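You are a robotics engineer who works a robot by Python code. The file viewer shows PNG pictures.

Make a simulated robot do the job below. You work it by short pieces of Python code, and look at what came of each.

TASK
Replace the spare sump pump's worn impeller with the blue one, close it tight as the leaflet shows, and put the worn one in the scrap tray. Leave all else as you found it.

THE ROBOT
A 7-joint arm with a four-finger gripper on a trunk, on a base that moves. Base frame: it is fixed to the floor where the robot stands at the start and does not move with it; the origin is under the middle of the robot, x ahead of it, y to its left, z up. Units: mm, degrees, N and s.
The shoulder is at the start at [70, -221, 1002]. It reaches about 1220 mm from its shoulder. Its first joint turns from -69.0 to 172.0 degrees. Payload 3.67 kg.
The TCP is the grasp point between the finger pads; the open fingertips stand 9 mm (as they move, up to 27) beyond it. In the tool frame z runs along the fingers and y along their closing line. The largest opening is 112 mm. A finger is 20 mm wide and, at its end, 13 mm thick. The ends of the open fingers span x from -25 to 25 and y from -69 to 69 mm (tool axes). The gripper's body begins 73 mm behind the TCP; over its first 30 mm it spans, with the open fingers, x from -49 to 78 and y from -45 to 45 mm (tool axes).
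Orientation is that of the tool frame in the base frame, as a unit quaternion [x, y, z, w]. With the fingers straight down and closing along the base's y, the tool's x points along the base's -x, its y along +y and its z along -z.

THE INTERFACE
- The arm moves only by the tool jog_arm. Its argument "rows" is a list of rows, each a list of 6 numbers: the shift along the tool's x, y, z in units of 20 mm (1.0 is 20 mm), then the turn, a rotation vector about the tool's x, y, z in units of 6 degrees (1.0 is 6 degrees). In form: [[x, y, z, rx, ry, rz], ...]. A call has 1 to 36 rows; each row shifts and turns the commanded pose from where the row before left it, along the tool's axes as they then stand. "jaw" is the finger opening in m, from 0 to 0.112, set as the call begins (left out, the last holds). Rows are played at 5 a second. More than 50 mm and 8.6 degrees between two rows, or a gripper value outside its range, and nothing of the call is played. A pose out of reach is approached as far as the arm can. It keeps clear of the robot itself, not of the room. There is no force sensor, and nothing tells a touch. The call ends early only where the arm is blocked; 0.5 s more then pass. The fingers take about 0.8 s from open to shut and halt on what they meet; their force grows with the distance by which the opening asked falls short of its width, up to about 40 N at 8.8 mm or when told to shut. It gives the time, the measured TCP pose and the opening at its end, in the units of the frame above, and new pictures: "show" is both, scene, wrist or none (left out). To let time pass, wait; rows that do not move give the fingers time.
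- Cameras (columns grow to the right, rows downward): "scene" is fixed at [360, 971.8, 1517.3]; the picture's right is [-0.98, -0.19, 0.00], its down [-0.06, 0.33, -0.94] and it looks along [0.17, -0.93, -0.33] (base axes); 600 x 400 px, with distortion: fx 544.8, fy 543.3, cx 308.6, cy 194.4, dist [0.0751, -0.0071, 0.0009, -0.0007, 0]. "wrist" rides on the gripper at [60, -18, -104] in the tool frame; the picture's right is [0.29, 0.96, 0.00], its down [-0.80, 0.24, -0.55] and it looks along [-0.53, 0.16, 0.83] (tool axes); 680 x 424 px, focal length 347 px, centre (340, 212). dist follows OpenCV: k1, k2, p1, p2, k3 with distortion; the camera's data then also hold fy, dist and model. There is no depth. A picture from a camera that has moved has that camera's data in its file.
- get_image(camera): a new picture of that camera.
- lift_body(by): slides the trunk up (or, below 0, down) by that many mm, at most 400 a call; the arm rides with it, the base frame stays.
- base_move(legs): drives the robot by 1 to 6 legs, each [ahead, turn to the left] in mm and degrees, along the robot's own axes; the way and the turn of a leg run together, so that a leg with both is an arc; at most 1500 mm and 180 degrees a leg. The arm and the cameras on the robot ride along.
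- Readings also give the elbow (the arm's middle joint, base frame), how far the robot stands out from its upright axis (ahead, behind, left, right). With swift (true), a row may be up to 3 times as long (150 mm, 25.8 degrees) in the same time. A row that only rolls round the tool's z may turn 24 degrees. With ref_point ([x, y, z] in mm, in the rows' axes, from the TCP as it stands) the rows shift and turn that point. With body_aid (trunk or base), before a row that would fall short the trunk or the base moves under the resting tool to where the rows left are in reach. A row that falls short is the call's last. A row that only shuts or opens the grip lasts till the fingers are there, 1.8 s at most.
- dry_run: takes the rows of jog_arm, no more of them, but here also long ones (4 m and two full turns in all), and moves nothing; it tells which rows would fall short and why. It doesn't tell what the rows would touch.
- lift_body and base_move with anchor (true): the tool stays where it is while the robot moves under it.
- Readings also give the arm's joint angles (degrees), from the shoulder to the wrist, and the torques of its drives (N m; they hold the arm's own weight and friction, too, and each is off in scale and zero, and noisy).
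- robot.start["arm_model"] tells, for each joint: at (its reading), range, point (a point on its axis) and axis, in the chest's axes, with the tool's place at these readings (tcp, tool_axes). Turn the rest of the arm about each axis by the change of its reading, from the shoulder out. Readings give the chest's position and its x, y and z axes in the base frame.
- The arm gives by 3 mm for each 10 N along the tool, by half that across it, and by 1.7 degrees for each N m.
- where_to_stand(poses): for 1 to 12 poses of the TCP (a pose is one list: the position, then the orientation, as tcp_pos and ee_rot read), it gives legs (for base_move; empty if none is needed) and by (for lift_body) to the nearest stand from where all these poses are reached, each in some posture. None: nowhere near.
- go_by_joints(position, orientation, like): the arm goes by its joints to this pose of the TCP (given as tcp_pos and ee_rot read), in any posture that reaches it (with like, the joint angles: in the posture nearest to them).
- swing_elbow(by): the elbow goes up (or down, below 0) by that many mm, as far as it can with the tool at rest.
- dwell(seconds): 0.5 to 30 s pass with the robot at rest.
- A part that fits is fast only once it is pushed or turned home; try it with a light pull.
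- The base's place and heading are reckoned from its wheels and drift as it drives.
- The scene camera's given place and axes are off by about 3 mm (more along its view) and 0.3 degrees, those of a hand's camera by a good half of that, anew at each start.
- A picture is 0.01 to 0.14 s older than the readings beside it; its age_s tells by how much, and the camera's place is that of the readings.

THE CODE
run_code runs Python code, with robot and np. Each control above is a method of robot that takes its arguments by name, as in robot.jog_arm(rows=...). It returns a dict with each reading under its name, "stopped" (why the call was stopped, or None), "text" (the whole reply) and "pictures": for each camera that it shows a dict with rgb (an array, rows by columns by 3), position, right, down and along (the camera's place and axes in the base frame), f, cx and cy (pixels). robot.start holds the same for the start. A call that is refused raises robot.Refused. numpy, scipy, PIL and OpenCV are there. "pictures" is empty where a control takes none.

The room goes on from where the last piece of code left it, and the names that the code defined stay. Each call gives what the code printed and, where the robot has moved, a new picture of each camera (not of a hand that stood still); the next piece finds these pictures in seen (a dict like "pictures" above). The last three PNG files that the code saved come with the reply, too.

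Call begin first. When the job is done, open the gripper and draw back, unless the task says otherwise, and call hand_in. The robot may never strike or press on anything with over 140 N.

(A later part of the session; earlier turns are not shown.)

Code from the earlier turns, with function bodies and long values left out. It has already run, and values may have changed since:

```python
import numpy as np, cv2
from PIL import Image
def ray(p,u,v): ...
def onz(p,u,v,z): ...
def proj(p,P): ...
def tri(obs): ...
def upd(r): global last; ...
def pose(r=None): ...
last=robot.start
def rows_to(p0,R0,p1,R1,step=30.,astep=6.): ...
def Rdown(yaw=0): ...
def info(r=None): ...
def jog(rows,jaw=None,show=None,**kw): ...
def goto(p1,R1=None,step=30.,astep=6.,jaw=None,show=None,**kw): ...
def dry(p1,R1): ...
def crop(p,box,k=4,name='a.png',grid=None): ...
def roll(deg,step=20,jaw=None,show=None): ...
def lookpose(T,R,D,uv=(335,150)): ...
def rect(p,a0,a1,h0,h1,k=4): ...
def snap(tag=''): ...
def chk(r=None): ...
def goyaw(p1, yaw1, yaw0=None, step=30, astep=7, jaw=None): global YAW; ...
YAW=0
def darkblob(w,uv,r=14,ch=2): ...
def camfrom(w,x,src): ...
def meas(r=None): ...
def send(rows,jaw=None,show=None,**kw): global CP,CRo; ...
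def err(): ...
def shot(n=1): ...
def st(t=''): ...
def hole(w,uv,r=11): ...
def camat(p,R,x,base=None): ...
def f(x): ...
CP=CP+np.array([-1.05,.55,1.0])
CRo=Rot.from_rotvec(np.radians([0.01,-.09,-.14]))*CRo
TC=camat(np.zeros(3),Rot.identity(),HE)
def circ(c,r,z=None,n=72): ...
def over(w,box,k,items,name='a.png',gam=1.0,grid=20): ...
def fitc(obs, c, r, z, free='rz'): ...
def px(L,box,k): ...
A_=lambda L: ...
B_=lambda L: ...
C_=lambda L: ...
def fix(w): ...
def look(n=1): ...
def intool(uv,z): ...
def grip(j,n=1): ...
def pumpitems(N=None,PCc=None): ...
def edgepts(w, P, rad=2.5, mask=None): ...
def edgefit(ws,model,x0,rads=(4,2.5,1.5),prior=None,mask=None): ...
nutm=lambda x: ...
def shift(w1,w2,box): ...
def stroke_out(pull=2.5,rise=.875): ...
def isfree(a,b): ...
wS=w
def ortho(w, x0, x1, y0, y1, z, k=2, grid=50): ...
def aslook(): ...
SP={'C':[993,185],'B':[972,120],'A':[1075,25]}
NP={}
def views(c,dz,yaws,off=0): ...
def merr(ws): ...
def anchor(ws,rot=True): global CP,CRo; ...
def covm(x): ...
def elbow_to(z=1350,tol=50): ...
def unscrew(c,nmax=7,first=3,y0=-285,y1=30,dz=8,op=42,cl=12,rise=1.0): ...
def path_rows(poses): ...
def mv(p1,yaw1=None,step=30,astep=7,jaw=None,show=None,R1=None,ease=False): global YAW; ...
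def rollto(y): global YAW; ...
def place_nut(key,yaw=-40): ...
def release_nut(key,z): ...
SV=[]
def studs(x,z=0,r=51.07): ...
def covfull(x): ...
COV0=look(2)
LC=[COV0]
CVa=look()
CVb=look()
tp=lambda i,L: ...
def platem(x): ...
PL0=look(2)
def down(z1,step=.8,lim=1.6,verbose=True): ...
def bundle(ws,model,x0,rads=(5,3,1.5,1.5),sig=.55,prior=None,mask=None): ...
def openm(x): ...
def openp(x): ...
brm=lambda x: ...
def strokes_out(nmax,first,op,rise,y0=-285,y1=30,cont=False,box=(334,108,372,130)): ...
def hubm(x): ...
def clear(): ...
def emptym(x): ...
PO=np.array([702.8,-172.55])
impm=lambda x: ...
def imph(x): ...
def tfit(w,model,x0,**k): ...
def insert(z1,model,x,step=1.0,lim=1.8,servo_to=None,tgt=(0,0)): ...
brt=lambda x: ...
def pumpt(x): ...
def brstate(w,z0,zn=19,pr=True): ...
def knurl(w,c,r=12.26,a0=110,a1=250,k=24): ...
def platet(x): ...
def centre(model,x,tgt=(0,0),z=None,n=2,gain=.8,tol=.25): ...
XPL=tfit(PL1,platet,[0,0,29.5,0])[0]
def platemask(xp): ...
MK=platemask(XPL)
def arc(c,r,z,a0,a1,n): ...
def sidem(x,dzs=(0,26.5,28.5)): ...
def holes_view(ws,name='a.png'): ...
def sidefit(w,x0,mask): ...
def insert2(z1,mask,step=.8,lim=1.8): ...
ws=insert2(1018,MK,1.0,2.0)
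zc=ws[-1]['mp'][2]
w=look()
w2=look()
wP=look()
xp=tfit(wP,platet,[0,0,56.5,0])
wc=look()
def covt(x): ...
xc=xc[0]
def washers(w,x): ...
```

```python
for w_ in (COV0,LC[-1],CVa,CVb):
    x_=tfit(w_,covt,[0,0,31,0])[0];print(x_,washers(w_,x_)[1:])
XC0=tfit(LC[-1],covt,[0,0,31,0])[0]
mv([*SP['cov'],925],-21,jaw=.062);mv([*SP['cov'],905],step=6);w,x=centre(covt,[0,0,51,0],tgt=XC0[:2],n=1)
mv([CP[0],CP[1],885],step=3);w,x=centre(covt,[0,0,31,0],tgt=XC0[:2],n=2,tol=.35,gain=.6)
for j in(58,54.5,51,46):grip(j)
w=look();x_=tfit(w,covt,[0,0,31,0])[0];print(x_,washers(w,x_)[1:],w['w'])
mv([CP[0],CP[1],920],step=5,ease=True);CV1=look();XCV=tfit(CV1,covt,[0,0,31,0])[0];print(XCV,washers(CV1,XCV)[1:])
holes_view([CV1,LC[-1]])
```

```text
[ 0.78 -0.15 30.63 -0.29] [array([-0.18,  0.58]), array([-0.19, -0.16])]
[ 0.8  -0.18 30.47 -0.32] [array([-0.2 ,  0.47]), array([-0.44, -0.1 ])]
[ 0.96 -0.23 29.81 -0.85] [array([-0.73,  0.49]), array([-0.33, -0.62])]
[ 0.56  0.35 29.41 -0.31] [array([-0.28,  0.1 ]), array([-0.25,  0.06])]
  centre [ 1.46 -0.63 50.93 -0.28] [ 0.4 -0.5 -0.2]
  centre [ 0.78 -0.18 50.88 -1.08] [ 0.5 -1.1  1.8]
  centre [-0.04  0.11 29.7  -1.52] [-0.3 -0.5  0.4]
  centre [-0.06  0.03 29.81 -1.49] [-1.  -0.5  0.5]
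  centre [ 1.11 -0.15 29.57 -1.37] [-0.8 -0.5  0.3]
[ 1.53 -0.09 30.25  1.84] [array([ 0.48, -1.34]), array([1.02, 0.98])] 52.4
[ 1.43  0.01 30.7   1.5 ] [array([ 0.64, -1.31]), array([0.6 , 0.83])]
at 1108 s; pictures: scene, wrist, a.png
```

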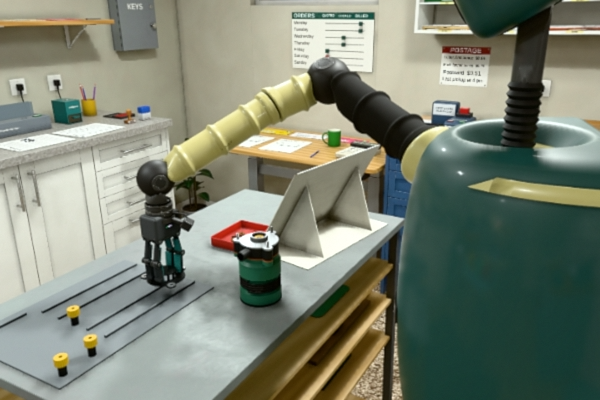

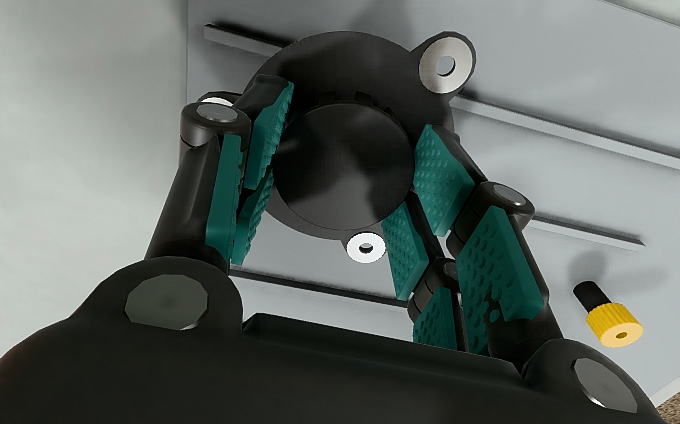

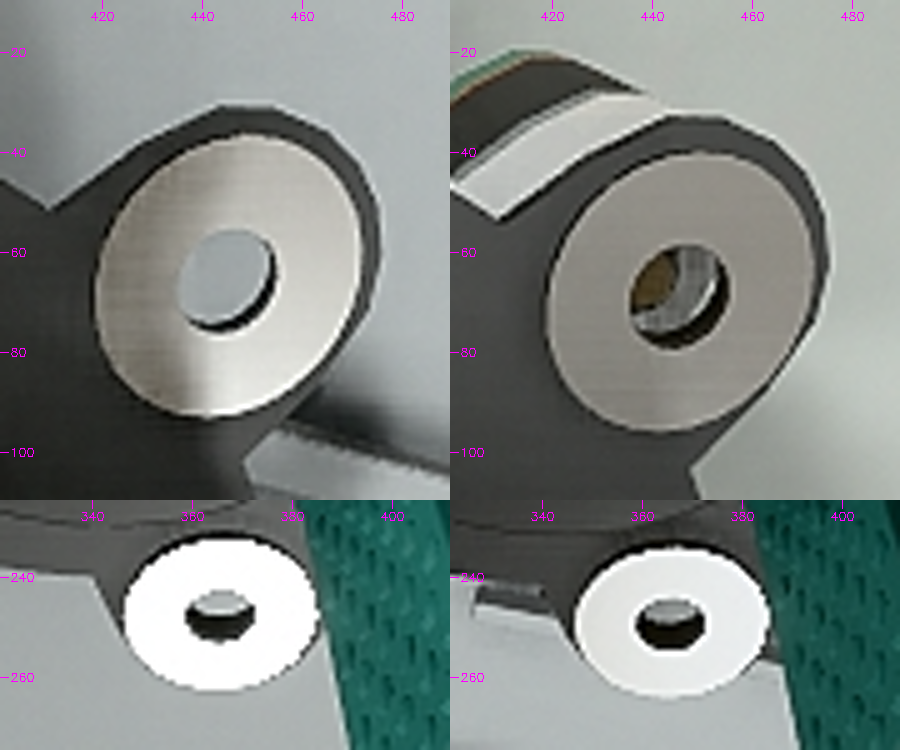

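```python
def wpos(w,z=28.9):
    return np.array([tfit(w,lambda y:[circ(y,9.85,z,48),circ(y,3.4,z,36)],q,rads=(4,2,1.5))[0] for q in([44.8,25.5],[-43.8,25.2])])
def rigid(P):
    # centre and angle from the two visible holes (at 30 and 150 deg)
    d=P[0]-P[1];ang=np.degrees(np.arctan2(d[1],d[0]));m=P.mean(0);a=np.radians(ang)
    return np.r_[m-25.5*np.array([-np.sin(a),np.cos(a)]),ang,np.linalg.norm(d)]
for w_ in(COV0,LC[-1],CV1):print(wpos(w_).ravel(),rigid(wpos(w_)))
mv([CP[0],CP[1],1075],step=14,ease=True);mv([*PO,1075],step=14,ease=True);w=look();st();print(last['elbow'])
mv([*PO,1050],step=5,ease=True);w=look();st();print(rigid(wpos(w)))
MKC=platemask(np.array([1.2,0,30.5,0]))
def sidem2(x):
    return sidem([x[0],x[1],x[2],x[3]],(27,))+sidem([x[0],x[1],x[2],x[3]],(-4,))
def sidefit2(w,x0,mask):
    return tfit(w,sidem2,x0,mask=mask,prior=np.array([3,3,.4,1.]))
for w_ in LC[3:]+[w]:print(w_['cp'][2].round(1),sidefit2(w_,[0,0,w_['mp'][2]-989.5,0],MKC))
Image.fromarray(np.vstack([over(dict(w_,**TC),(200,0,490,110),5,sidem2([0,0,w_['mp'][2]-989.5,0]),None,.7) for w_ in(w,LC[-1])])).save('a.png')
```

```text
[ 44.71  25.78 -43.37  25.44] [ 0.77  0.11  0.22 88.08]
[ 44.88  25.55 -43.68  25.48] [ 0.62  0.02  0.05 88.56]
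[ 45.86  24.75 -42.65  25.1 ] [ 1.5  -0.57 -0.23 88.51]
 t 1119.4 cmd [ 702.74 -172.6  1074.92] yaw -21 err [-0.31  0.49 -0.96] [ 0.11 -0.06 -0.07] w 52.4 J [150.3, 72.6, 37.7, 128.7, 106.0, 85.7, -110.4]
[359.9, -510.3, 1320.8]
 t 1121.8 cmd [ 702.75 -172.6  1049.92] yaw -21 err [-1.02 -0.34 -1.09] [ 0.08 -0.03 -0.03] w 52.4 J [148.7, 73.0, 36.4, 129.4, 103.7, 83.8, -110.1]
[ 1.53 -0.55 -0.1  88.45]
1039.0 (array([-0.  , -0.5 , 48.36, -0.02]), 0.22, 82)
1043.0 (array([-0.47,  0.38, 53.15, -0.23]), 0.27, 82)
1050.0 (array([-0.44,  0.58, 61.71, -0.4 ]), 0.21, 95)
1049.9 (array([-0.64,  0.94, 59.04,  0.18]), 0.22, 82)
at 1122 s; pictures: scene, wrist, a.png
```

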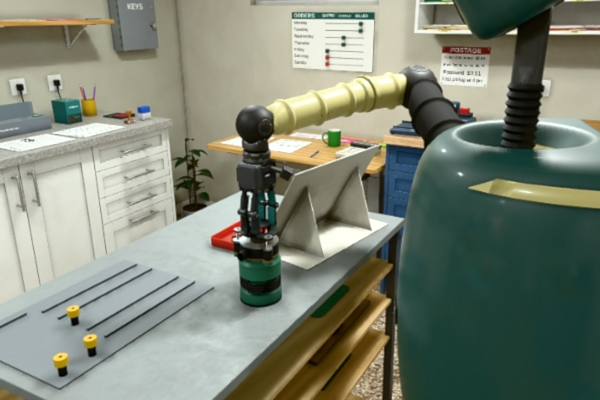

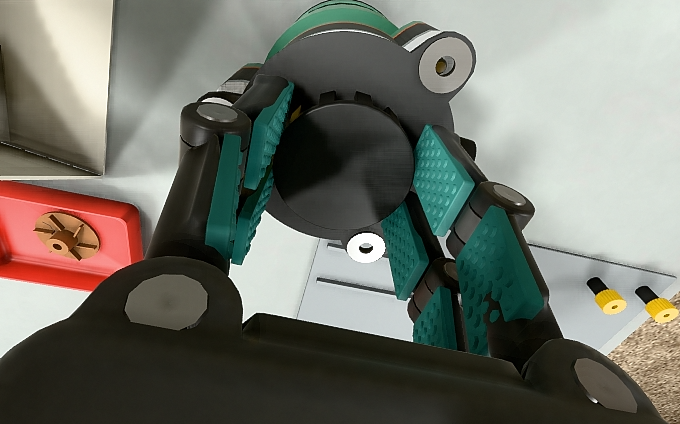

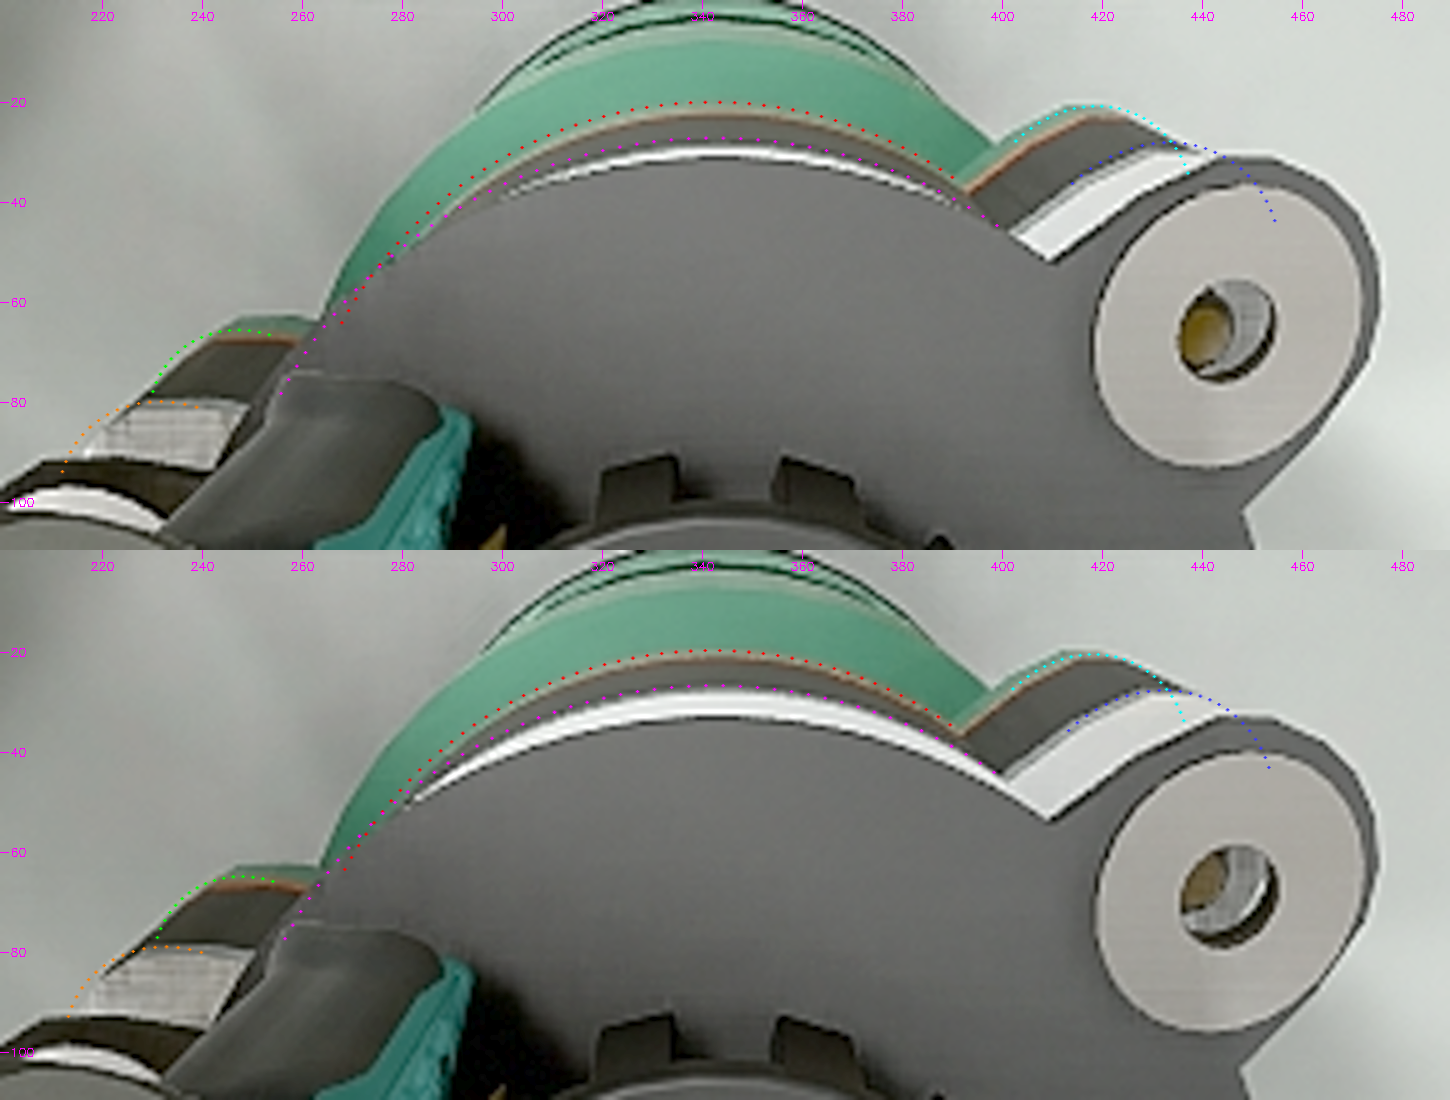

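```python
mv(CP+np.r_[CRo.apply([-1.4,1.3,0])[:2],-3],YAW-.4,step=1.5)
mv([CP[0],CP[1],1044.6],step=1.2)
def studfit(w,zt,q=(45.6,25.0)):
    return tfit(w,lambda y:[circ(y,2.25,zt,36)],q,rads=(3,2,1.2))
w=look();print(w['mp'],sidefit2(w,[.7,-.4,w['mp'][2]-989.5,0],MKC),studfit(w,w['mp'][2]-1009.5),wpos(w).ravel())
for w_ in LC[3:5]:print(w_['mp'][2],studfit(w_,w_['mp'][2]-1009.5,(44.7,25.6)),wpos(w_).ravel())
holes_view([w,LC[4],LC[3]])
```

```text
[ 704.11 -171.9  1044.64] (array([ 0.48, -1.14, 54.19,  0.  ]), 0.36, 119) (array([44.93, 25.18]), 0.35, 26) [ 45.82  24.91 -42.61  25.03]
1038.9298852536504 (array([44.43, 25.37]), 0.17, 29) [ 44.91  25.57 -43.71  25.46]
1043.6078213613134 (array([44.45, 25.68]), 0.26, 23) [ 44.92  25.48 -43.69  25.48]
at 1124 s; pictures: scene, wrist, a.png
```

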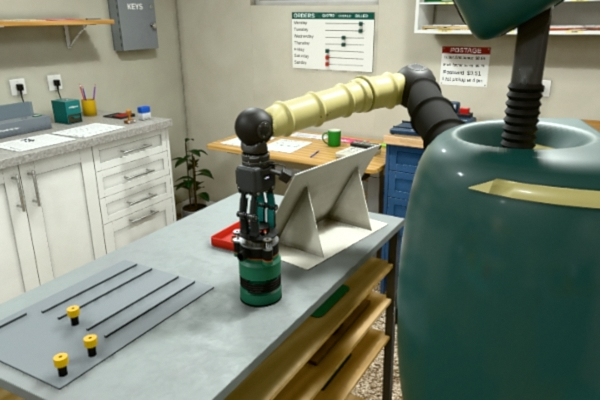

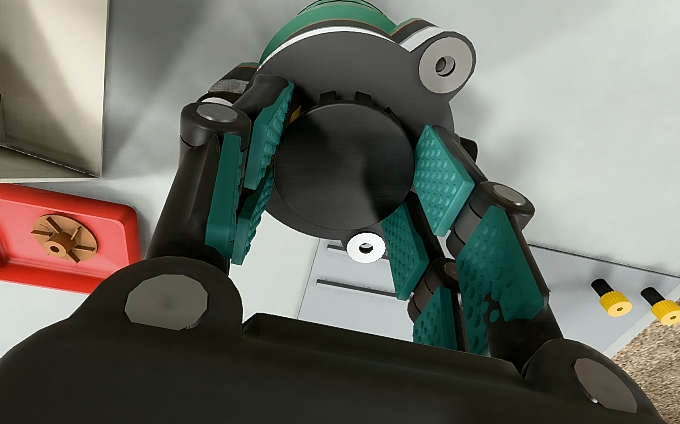

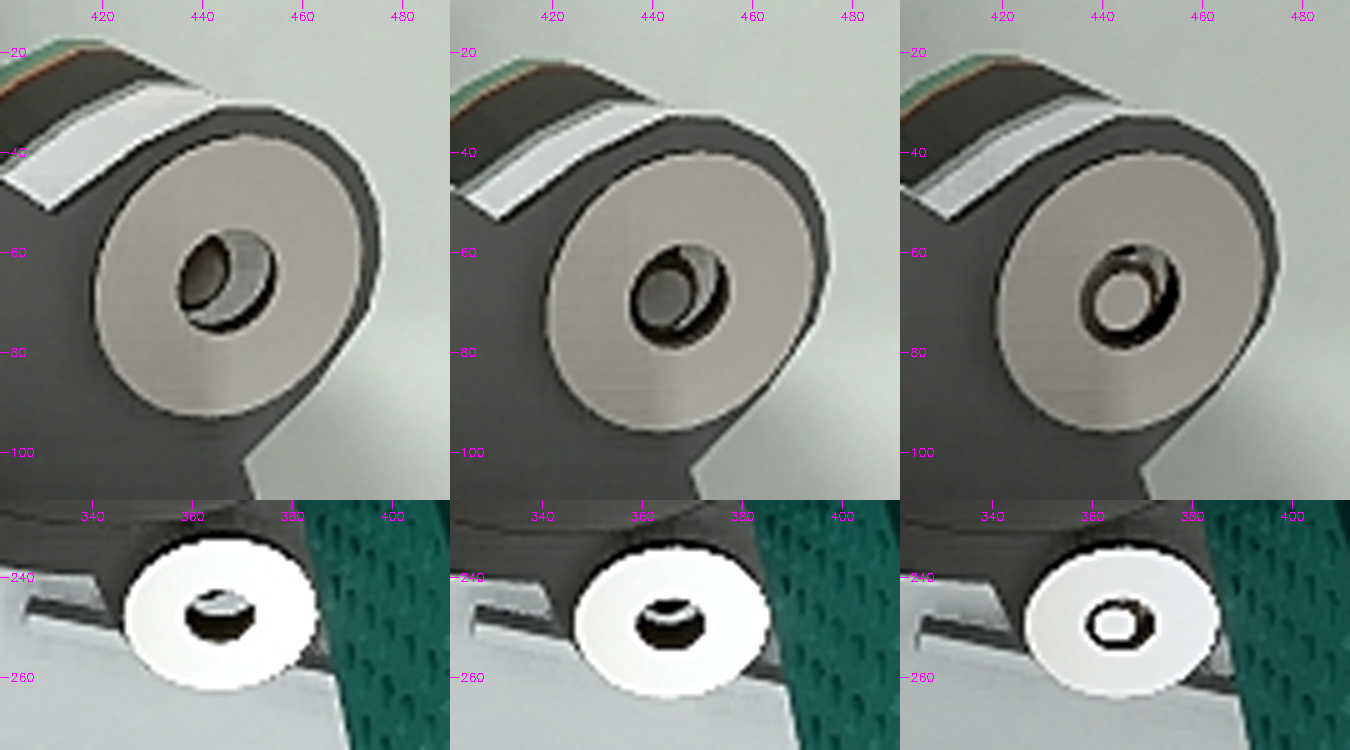

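```python
mv(CP+np.r_[CRo.apply([.1,-.5,0])[:2],-.8])
ws=insert2(1040.2,MKC,.8)
for w in ws:print('\n',w['mp'][2].round(1),sidefit2(w,[.7,-.4,w['mp'][2]-989.5,0],MKC)[0],studfit(w,w['mp'][2]-1009.5)[0],wpos(w).ravel(),end='')
holes_view([ws[0],ws[2],ws[-1],LC[3]])
```

```text
1042.9 [1.4 0.4 0.7] -0.0 | 1042.1 [0.5 0.3 0.7] -0.76 | 1041.3 [0.5 0.4 1. ] -0.48 | 1040.5 [-0.9  1.1 -0.5] -2.3 | 1040.1 [-0.6  0.5 -0.7] -0.62 | 
 1043.6 [ 1.   -0.59 52.81 -0.05] [45.36 25.03] [ 45.85  24.84 -42.66  25.04]
 1043.6 [ 1.2  -0.4  52.14 -0.11] [44.82 24.99] [ 45.78  24.98 -42.64  25.04]
 1042.8 [ 1.1  -0.78 51.4  -0.06] [44.76 24.73] [ 45.74  25.11 -42.67  25.07]
 1042.4 [ 1.12 -0.82 50.69 -0.12] [45.2  24.32] [ 45.77  25.06 -42.67  25.09]
 1040.1 [ 0.32 -0.25 50.28 -0.2 ] [44.72 25.07] [ 45.8   25.11 -42.65  24.98]
 1039.4 [ 0.6   0.12 49.16 -0.08] [45.  25.4] [ 45.79  25.05 -42.71  25.03]
at 1127 s; pictures: scene, wrist, a.png
```

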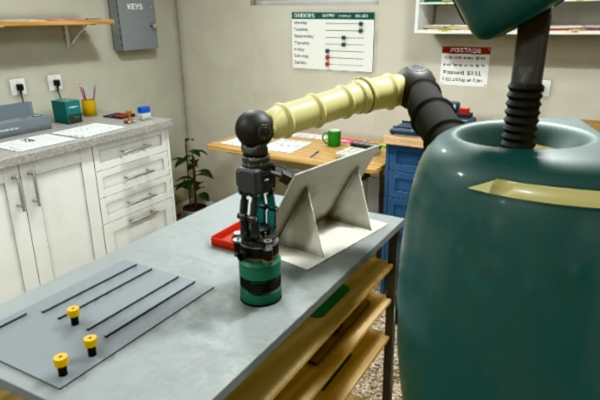

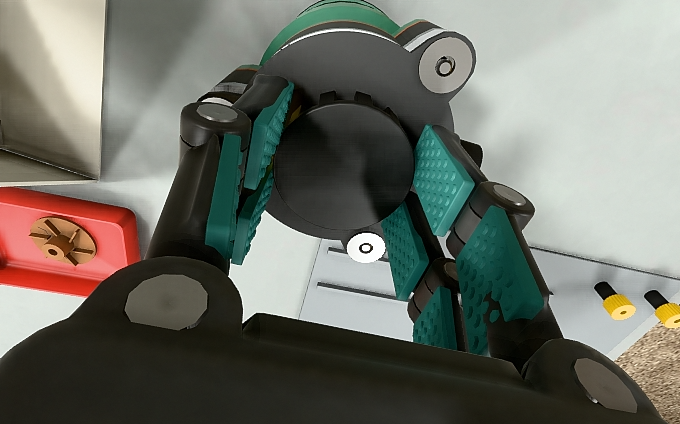

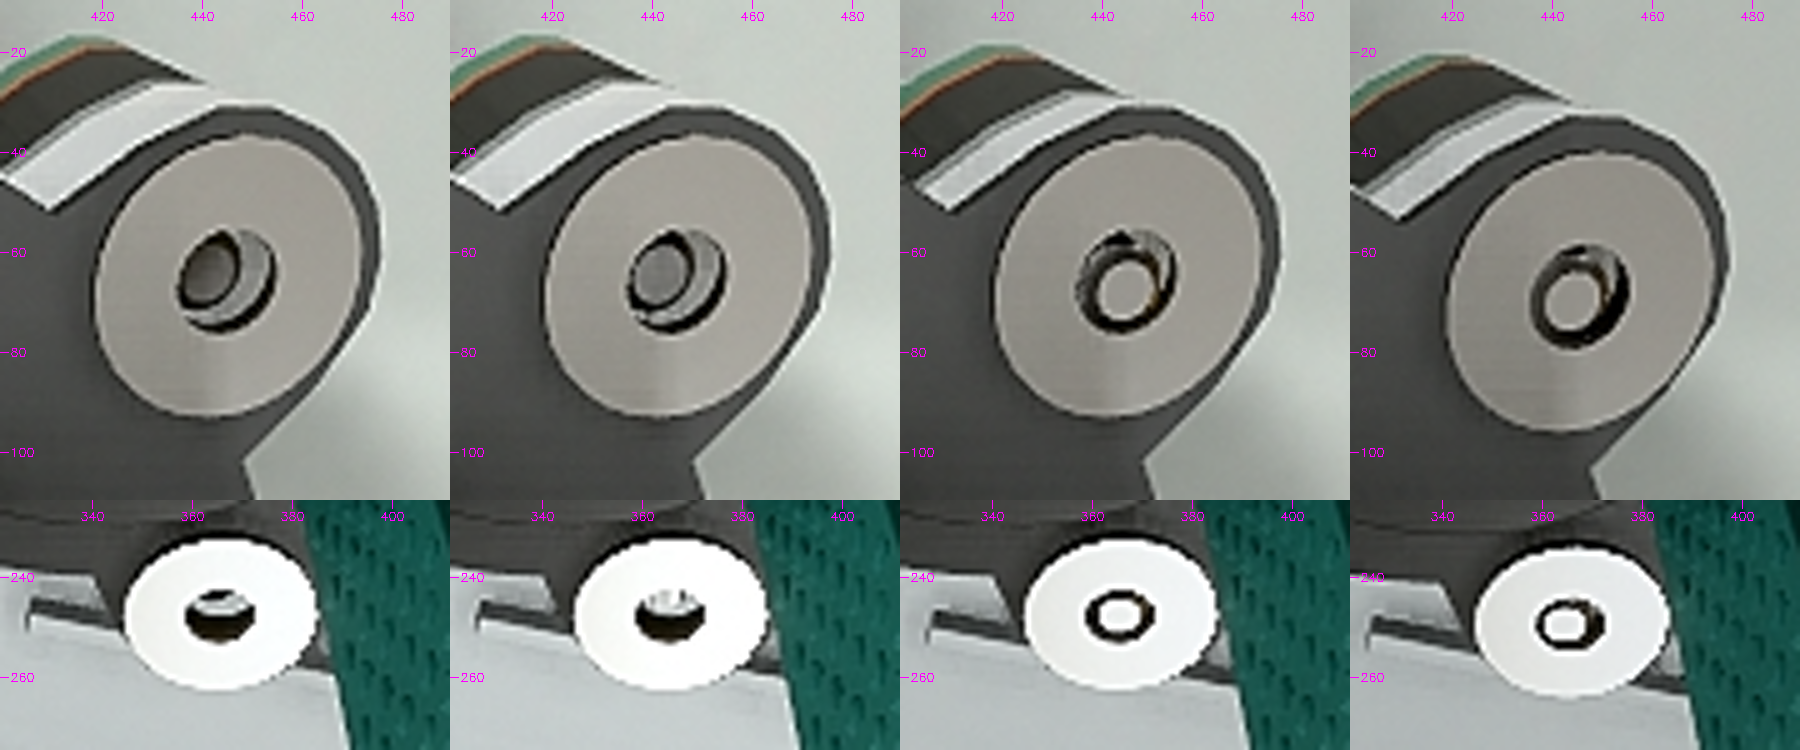

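```python
mv(CP+np.r_[CRo.apply([-.4,.1,0])[:2],-.6])
ws2=insert2(1034,MKC,.6)
def hv3(ws,name='a.png'):
    ims=[np.vstack([crop(w,(400,25,490,105),4,None,20),crop(w,(322,225,412,275),4,None,20),crop(w,(170,70,260,130),4,None,20)]) for w in ws]
    Image.fromarray(np.hstack(ims)).save(name)
hv3([ws[0],ws2[2],ws2[5],ws2[-1]])
```

```text
1038.9 [-0.1  0.3  0.2] -0.19 | 1038.3 [-1.3 -0.  -0.2] -1.05 | 1037.7 [-0.7  0.4  0. ] -0.37 | 1037.1 [-0.7  0.4 -0.2] -0.81 | 1036.5 [-0.9  0.5  0.2] -0.21 | 1035.9 [-1.   0.9  0.3] -0.5 | 1035.3 [-0.2 -0.5  0.2] -0.73 | 1034.7 [-0.6 -0.2 -0.3] -1.09 | 1034.1 [-0.1  0.1  0.3] 0.04 | 1033.9 [-0.1  0.2  0.5] 0.02 |
at 1133 s; pictures: scene, wrist, a.png
```

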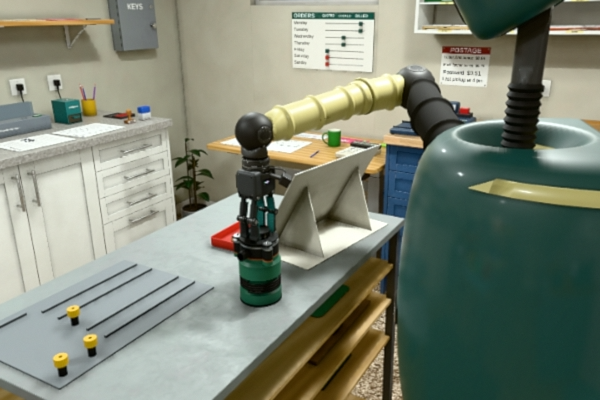

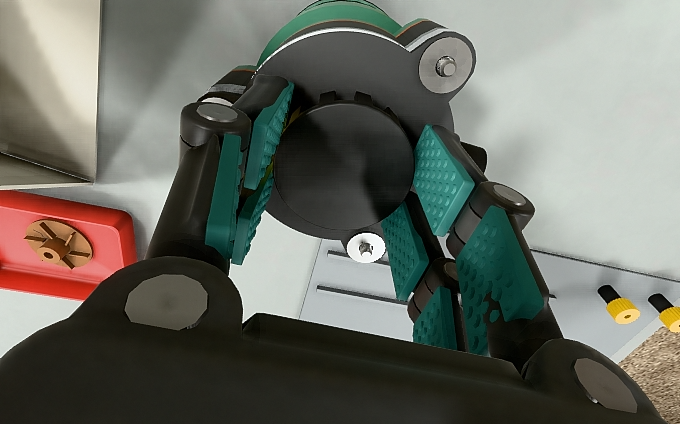

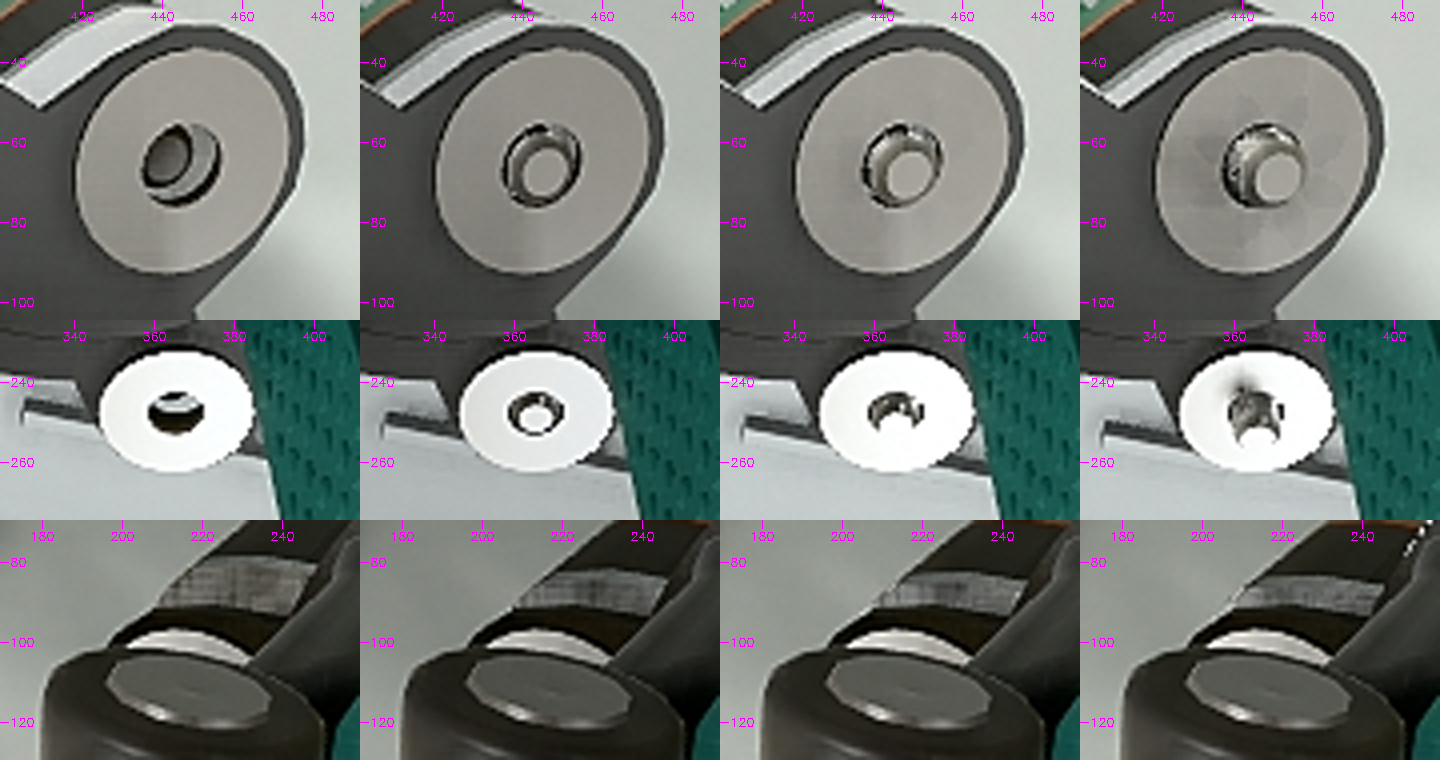

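```python
ws3=insert2(1022.5,MKC,.8,1.8)
print(ws3[-1]['mp'][2],COV0['mp'][2])
hv3([ws3[-1],COV0])
```

```text
1033.1 [-1.  -0.3  1.3] 0.0 | 1032.3 [-0.3  0.5 -0.4] -2.51 | 1031.5 [-0.6 -1.5 -1.3] -1.72 | 1030.7 [-1.2 -0.6 -0.2] 0.33 | 1029.9 [-0.2 -0.6 -1.1] -1.74 | 1029.1 [ 0.3 -0.9 -1.6] -1.26 | 1028.3 [ 0.2 -1.  -0.8] -0.04 | 1027.5 [ 0.3 -1.2  0. ] -0.0 | 1026.7 [ 0.6 -1.   1. ] 0.2 | 1025.9 [ 0.6 -0.8  1.8] -0.04 | 
HELD at 1027.679406045476
1027.679406045476 1027.8744206834547
at 1138 s; pictures: scene, wrist, a.png
```

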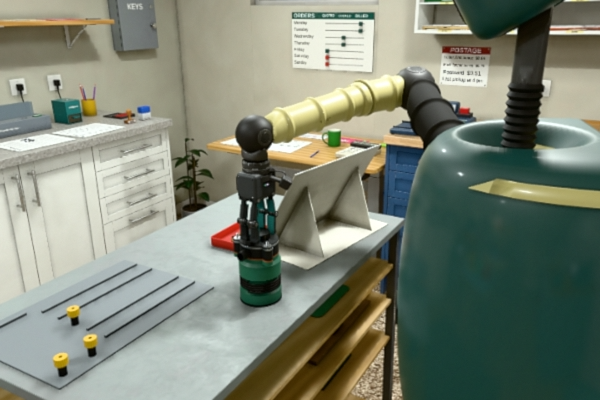

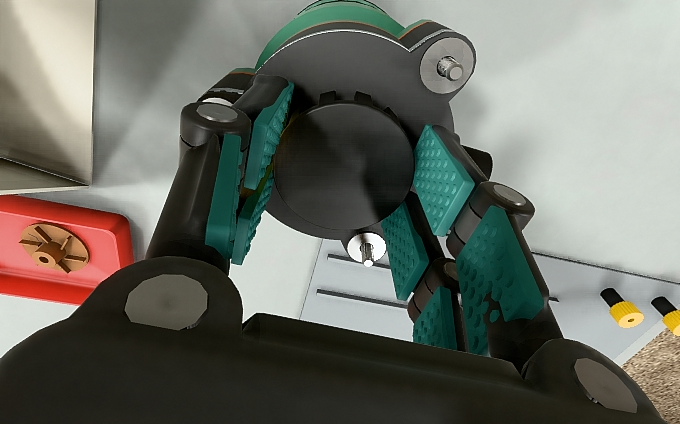

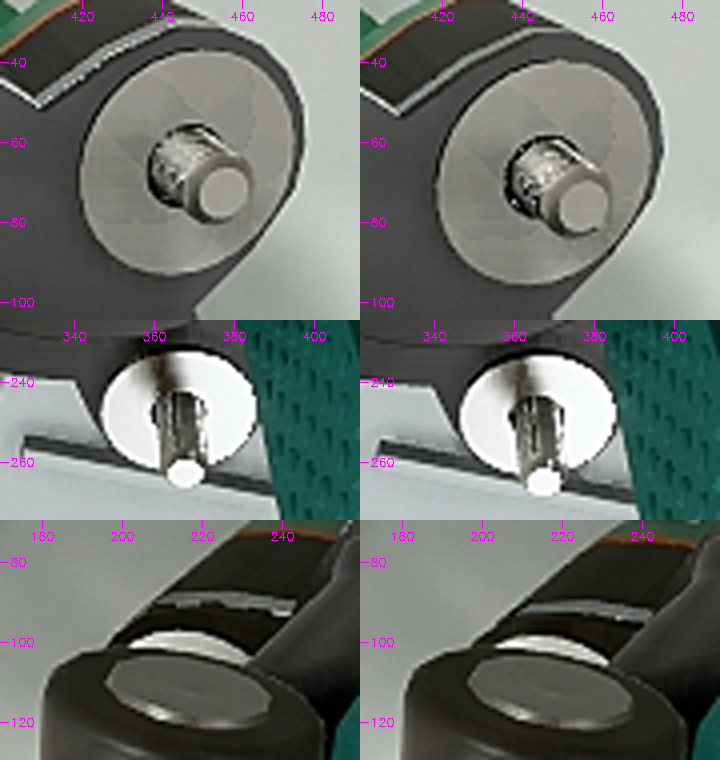

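```python
mv(CP+np.r_[CRo.apply([0,.4,0])[:2],1.4])
for j in(50,53.5,57,62):grip(j)
mv([CP[0],CP[1],1060],step=6);grip(112)
SV7=[]
for y in (-8,-68,-128,-188,-248):
    mv(np.r_[PO,1058]+Rdown(y).apply([12,-4,0]),y);SV7.append(look())
anchor(SV7);st()
def topm(x):
    return [circ(x,26.55,x[3]+17.6),circ(x,46.2,x[3])]+[circ(q,2.25,n=24) for q in studs(x,x[4],51.0)]+[circ(q,9.85,n=36) for q in studs(x,x[5],51.0)]
for S_ in(SV,SV7):
    x,d,e_=bundle(S_,topm,[*PO,8.7,996.3,1009.3,998]);print(x,e_)
PX=x.copy()
mv(np.r_[PO,1046]+Rdown(-130).apply([70,-20,0]),-130);wo=look()
ims=[crop(w,(200,10,480,290),2,None) for w in SV7]+[crop(wo,(200,60,480,340),2,None)]
Image.fromarray(np.vstack([np.hstack(ims[:3]),np.hstack(ims[3:])])).save('a.png')
```

```text
anchor [ 0.07  0.03 -0.17] [-0.   -0.08  0.03]
 t 1154.7 cmd [ 710.99 -182.17 1057.75] yaw -248 err [-0.47  0.16 -0.75] [0.02 0.07 0.1 ] w 112.0 J [156.3, 69.3, 27.4, 127.8, 106.4, 80.3, 114.0]
[ 703.03 -172.65    8.95  996.12 1009.69  998.46] 0.35
[ 703.22 -172.29    8.66  996.58 1009.94  999.2 ] 0.35
at 1159 s; pictures: scene, wrist, a.png
```

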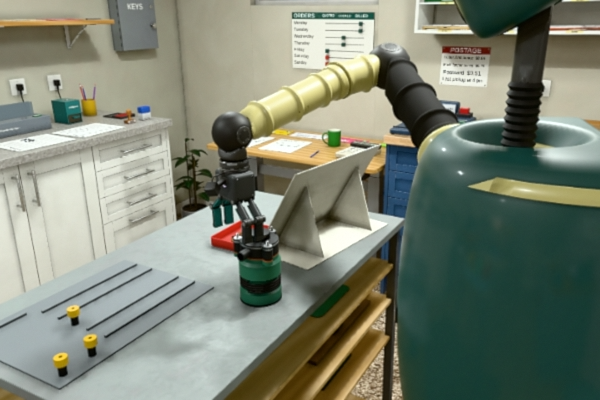

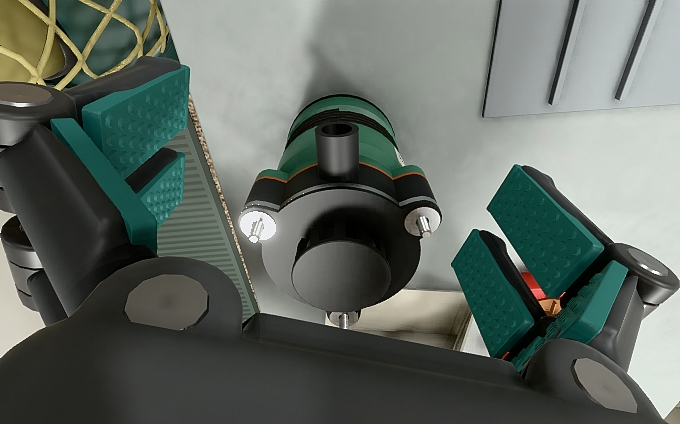

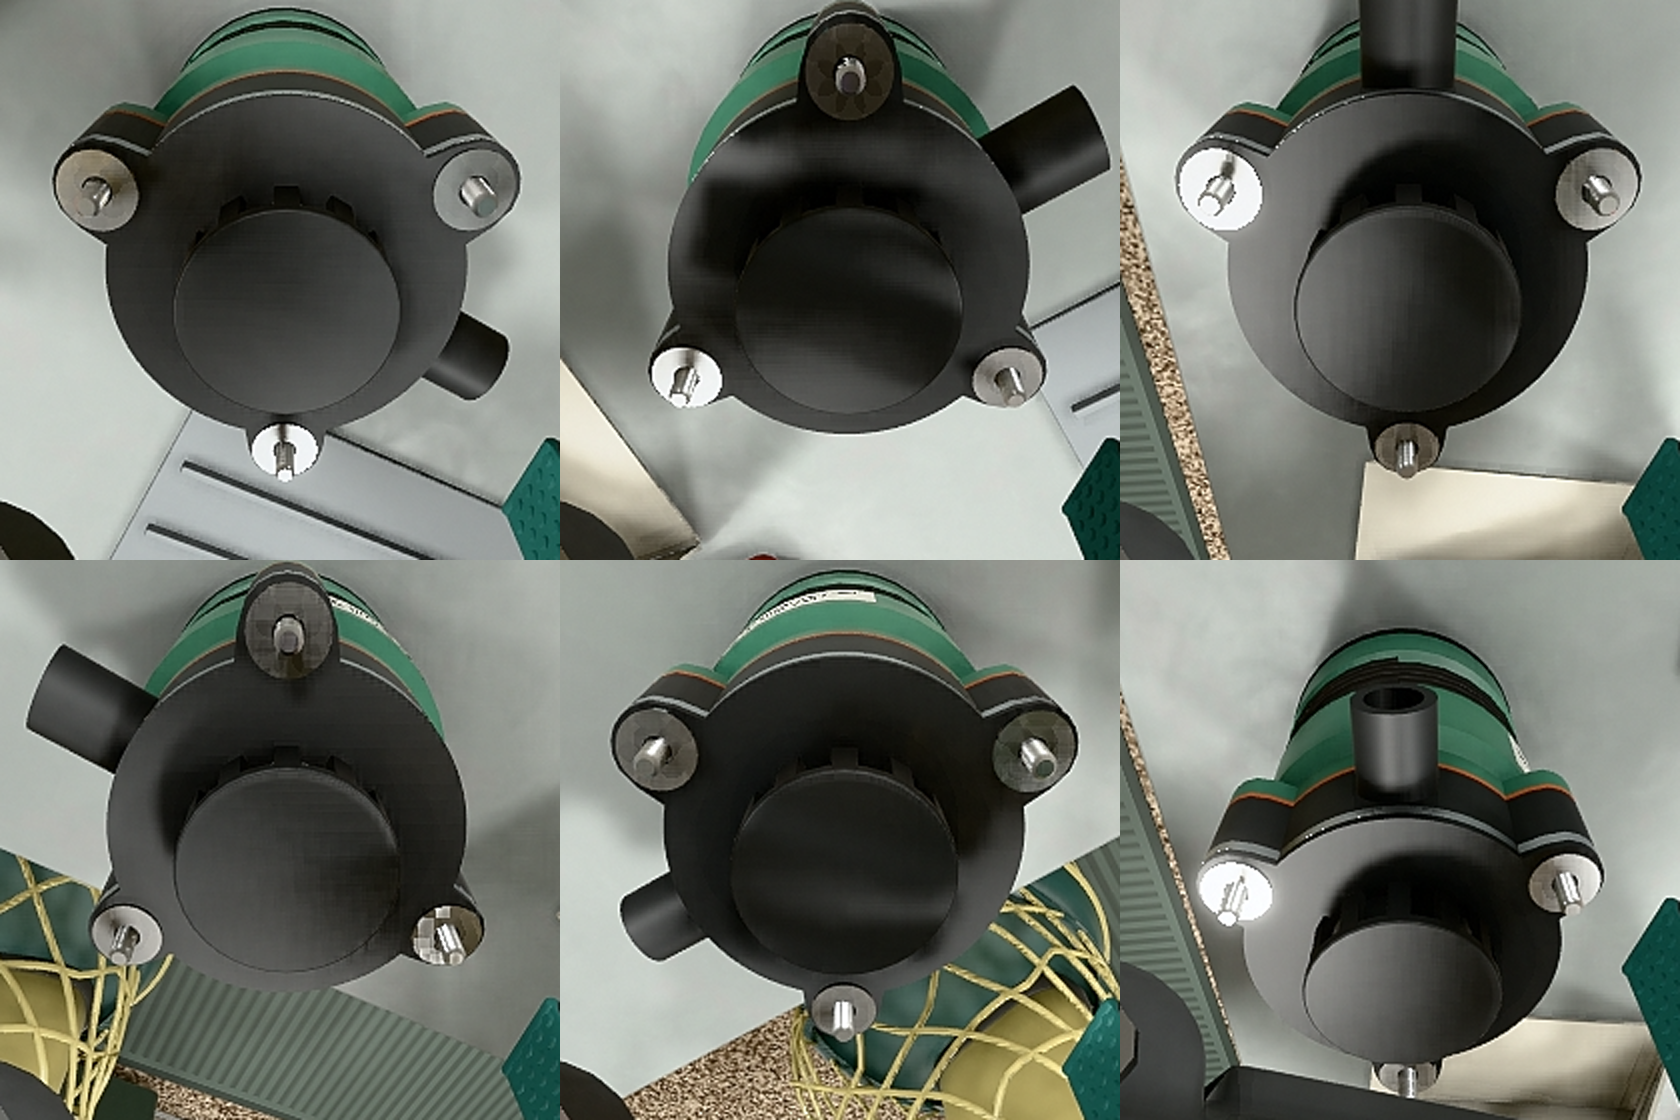

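```python
def nutt(x):
    return [circ(x,12.15,x[2]),circ(x,3.2,x[2],48)]
def stemfit(w,xt):
    # offset of the stem's foot from the head's axis, along the view
    m=lambda y:[arc([xt[0]+y[0],xt[1]+y[1]],8,xt[2]+40,-65,40,30)]
    return tfit(w,m,[0,0],rads=(2.5,1.5))
def pick_nut(key):
    P=NP[key]
    mv([860,(CP[1]+P[1])/2,1100],-40,jaw=.042);mv([P[0],P[1],970],-40);mv([P[0],P[1],920],step=12)
    w,x=centre(lambda x:nutt([*x,37.5]),[0,0],n=1)
    mv([CP[0],CP[1],890.8],step=5)
    w,x=centre(lambda x:nutt([*x,8.0]),[0,0],n=1,tol=.5,gain=.6)
    for j in(30,26,22.8,12):grip(j)
    w=look();print('gripped',w['w'],w['mp'],tfit(w,nutt,[0,0,8]))
    mv([CP[0],CP[1],950],step=8,ease=True);w=look();xt=tfit(w,lambda y:nutt([y[0],y[1],8]),[0,0])[0];print('held',xt,tfit(w,nutt,[0,0,8]),stemfit(w,[*xt,8]))
    return w,xt
mv([800,-100,1090],-100)
wN,xt=pick_nut('B')
Image.fromarray(np.hstack([over(dict(w_,**TC),(290,110,400,230),7,nutt([0,0,8])+[circ([0,0],12.15,24.3),circ([0,0],8,48)],None,.7) for w_ in (wN,wS)])).save('a.png')
```

```text
centre [-0.96  1.37] [-1.5  0.  -1.2]
  centre [-0.81  0.31] [-2.6  1.2 -1.2]
  centre [ 0.91 -0.57] [ 0.2 -0.6 -0.9]
  centre [-0.37 -0.52] [-0.3  0.7 -0.1]
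gripped 22.8 [974.02 119.62 890.82] (array([ 1.49, -0.6 ,  4.42]), 0.48, 111)
held [-0.47  0.08] (array([ 1.12, -0.47,  5.04]), 0.43, 114) (array([0.67, 0.  ]), 0.06, 30)
at 1176 s; pictures: scene, wrist, a.png
```

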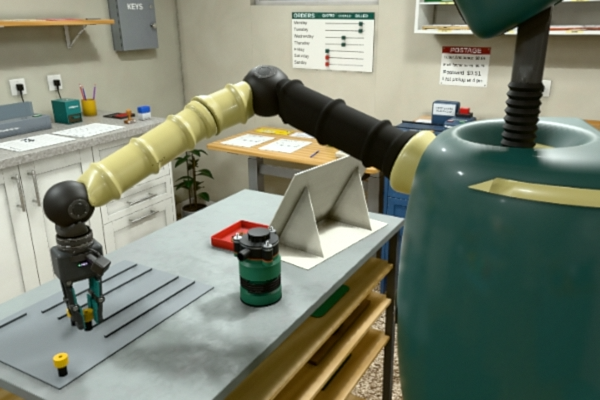

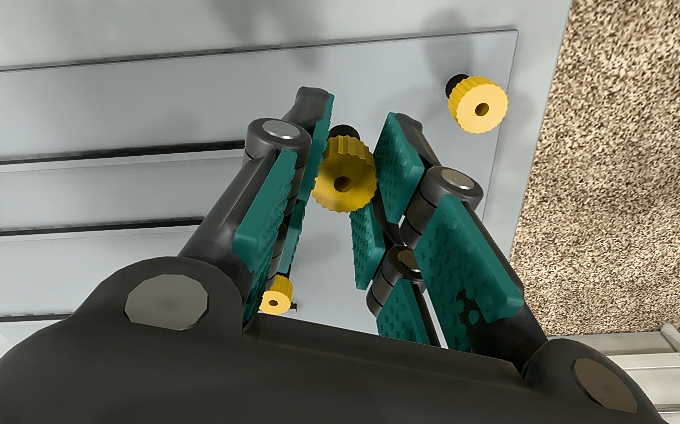

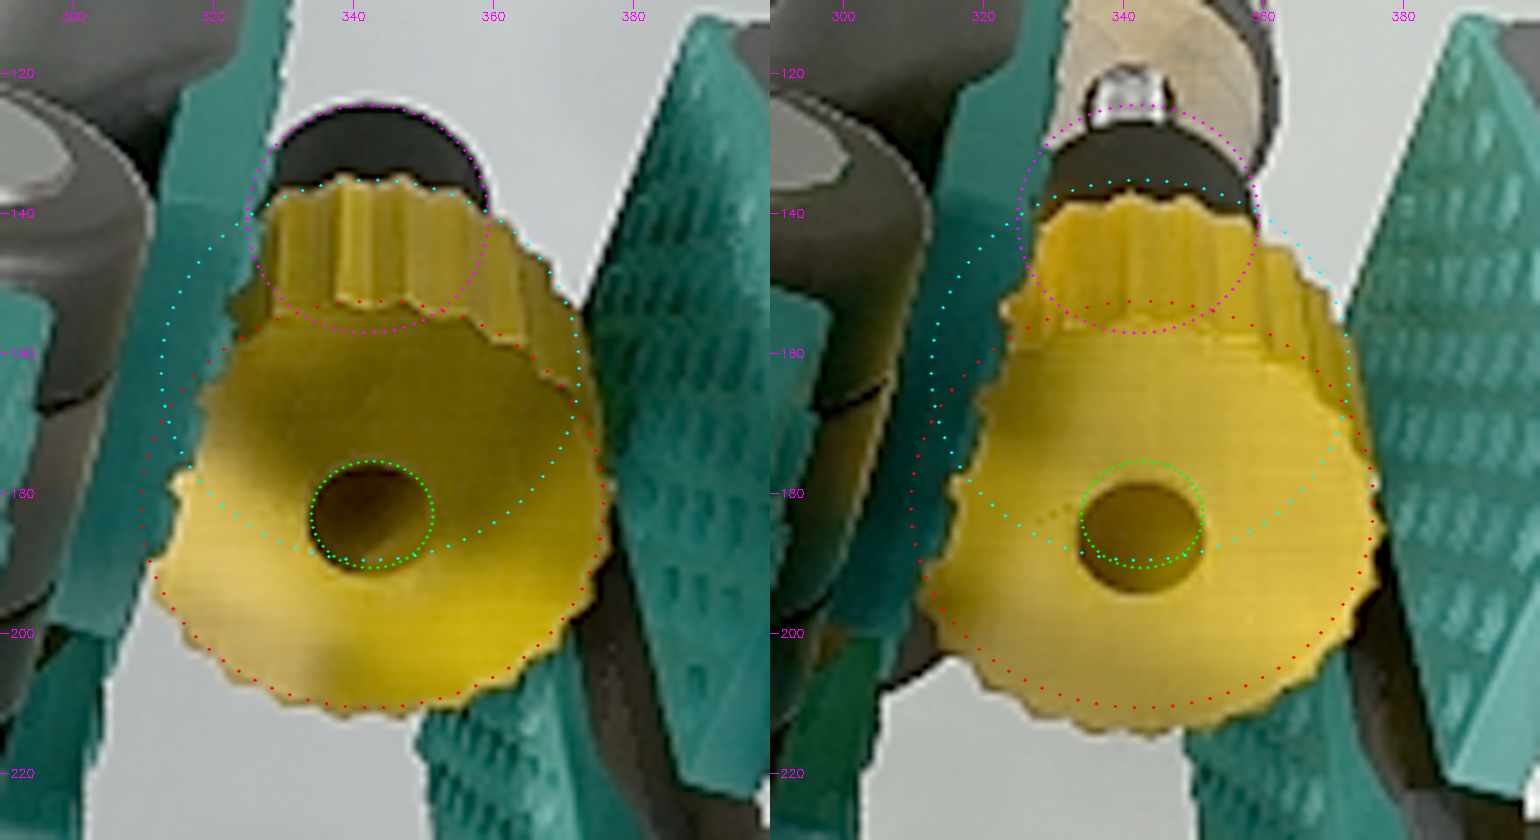

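```python
ANG={'B':-90,'C':30,'A':150};ON=[]
STD=dict(zip('ABC',studs(PX,0,51.0)))
def mk(key):
    def m(x):
        a=np.radians(x[3]+ANG[key]);c=np.array([x[0]-51*np.cos(a),x[1]-51*np.sin(a)])
        out=[circ(c,26.55,x[2]-17.6,100),circ(c,46.2,x[2],120)]
        for k in 'ABC':
            b=np.radians(x[3]+ANG[k]);q=c+51*np.array([np.cos(b),np.sin(b)])
            out.append(circ(q,9.85,x[2]-2.3,36))
            if k!=key and k not in ON: out.append(circ(q,2.25,x[2]-13.4,24))
        return out
    return m
def gripmask():
    m=np.zeros((424,680),np.uint8)
    for P in([(294,83),(337,92),(330,135),(377,140),(386,108),(424,122),(445,160),(488,175),(488,205),(560,330),(680,400),(680,424),(0,424),(0,350),(100,270),(178,255),(243,150),(243,120),(285,110)],):
        cv2.fillPoly(m,[np.array(P,np.int32)],1)
    cv2.circle(m,(343,142),21,1,-1)
    return lambda uv:m[np.clip(uv[:,1].round().astype(int),0,423),np.clip(uv[:,0].round().astype(int),0,679)]==0
GM=gripmask()
def pfit(w,key,x): return tfit(w,mk(key),x,mask=GM,prior=np.array([5,5,1.5,1.5]))
def approach(key,yaw):
    S=STD[key]
    mv([900,-20,1110],step=25);mv([S[0],S[1],1110],-40,step=25);elbow_to(1330,50);mv([S[0],S[1],1085],yaw,step=10)
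    w=look();x=pfit(w,key,[0,0,CP[2]-996.3,YAW+21.3]);print(x,w['mp']-CP);im1=over(dict(w,**TC),(180,0,500,240),3,mk(key)(x[0])+[circ(x[0],2.25,x[0][2]-13.4,24)],None,.7)
    mv([S[0],S[1],1064],step=4);w=look();x=pfit(w,key,[0,0,CP[2]-996.3,YAW+21.3]);print(x,w['mp']-CP);im2=over(dict(w,**TC),(180,0,500,240),3,mk(key)(x[0]),None,.7)
    Image.fromarray(np.hstack([im1,im2])).save('a.png')
    return x[0]
x=approach('B',-110)
```

```text
elbow [323.4, -529.2, 1252.0]->[310.9, -519.8, 1317.9]
(array([  0.88,   0.48,  89.61, -88.38]), 0.25, 128) [ 0.18 -0.38  0.24]
(array([  0.26,   0.22,  67.85, -88.23]), 0.24, 123) [-0.96 -0.42 -0.43]
at 1187 s; pictures: scene, wrist, a.png
```

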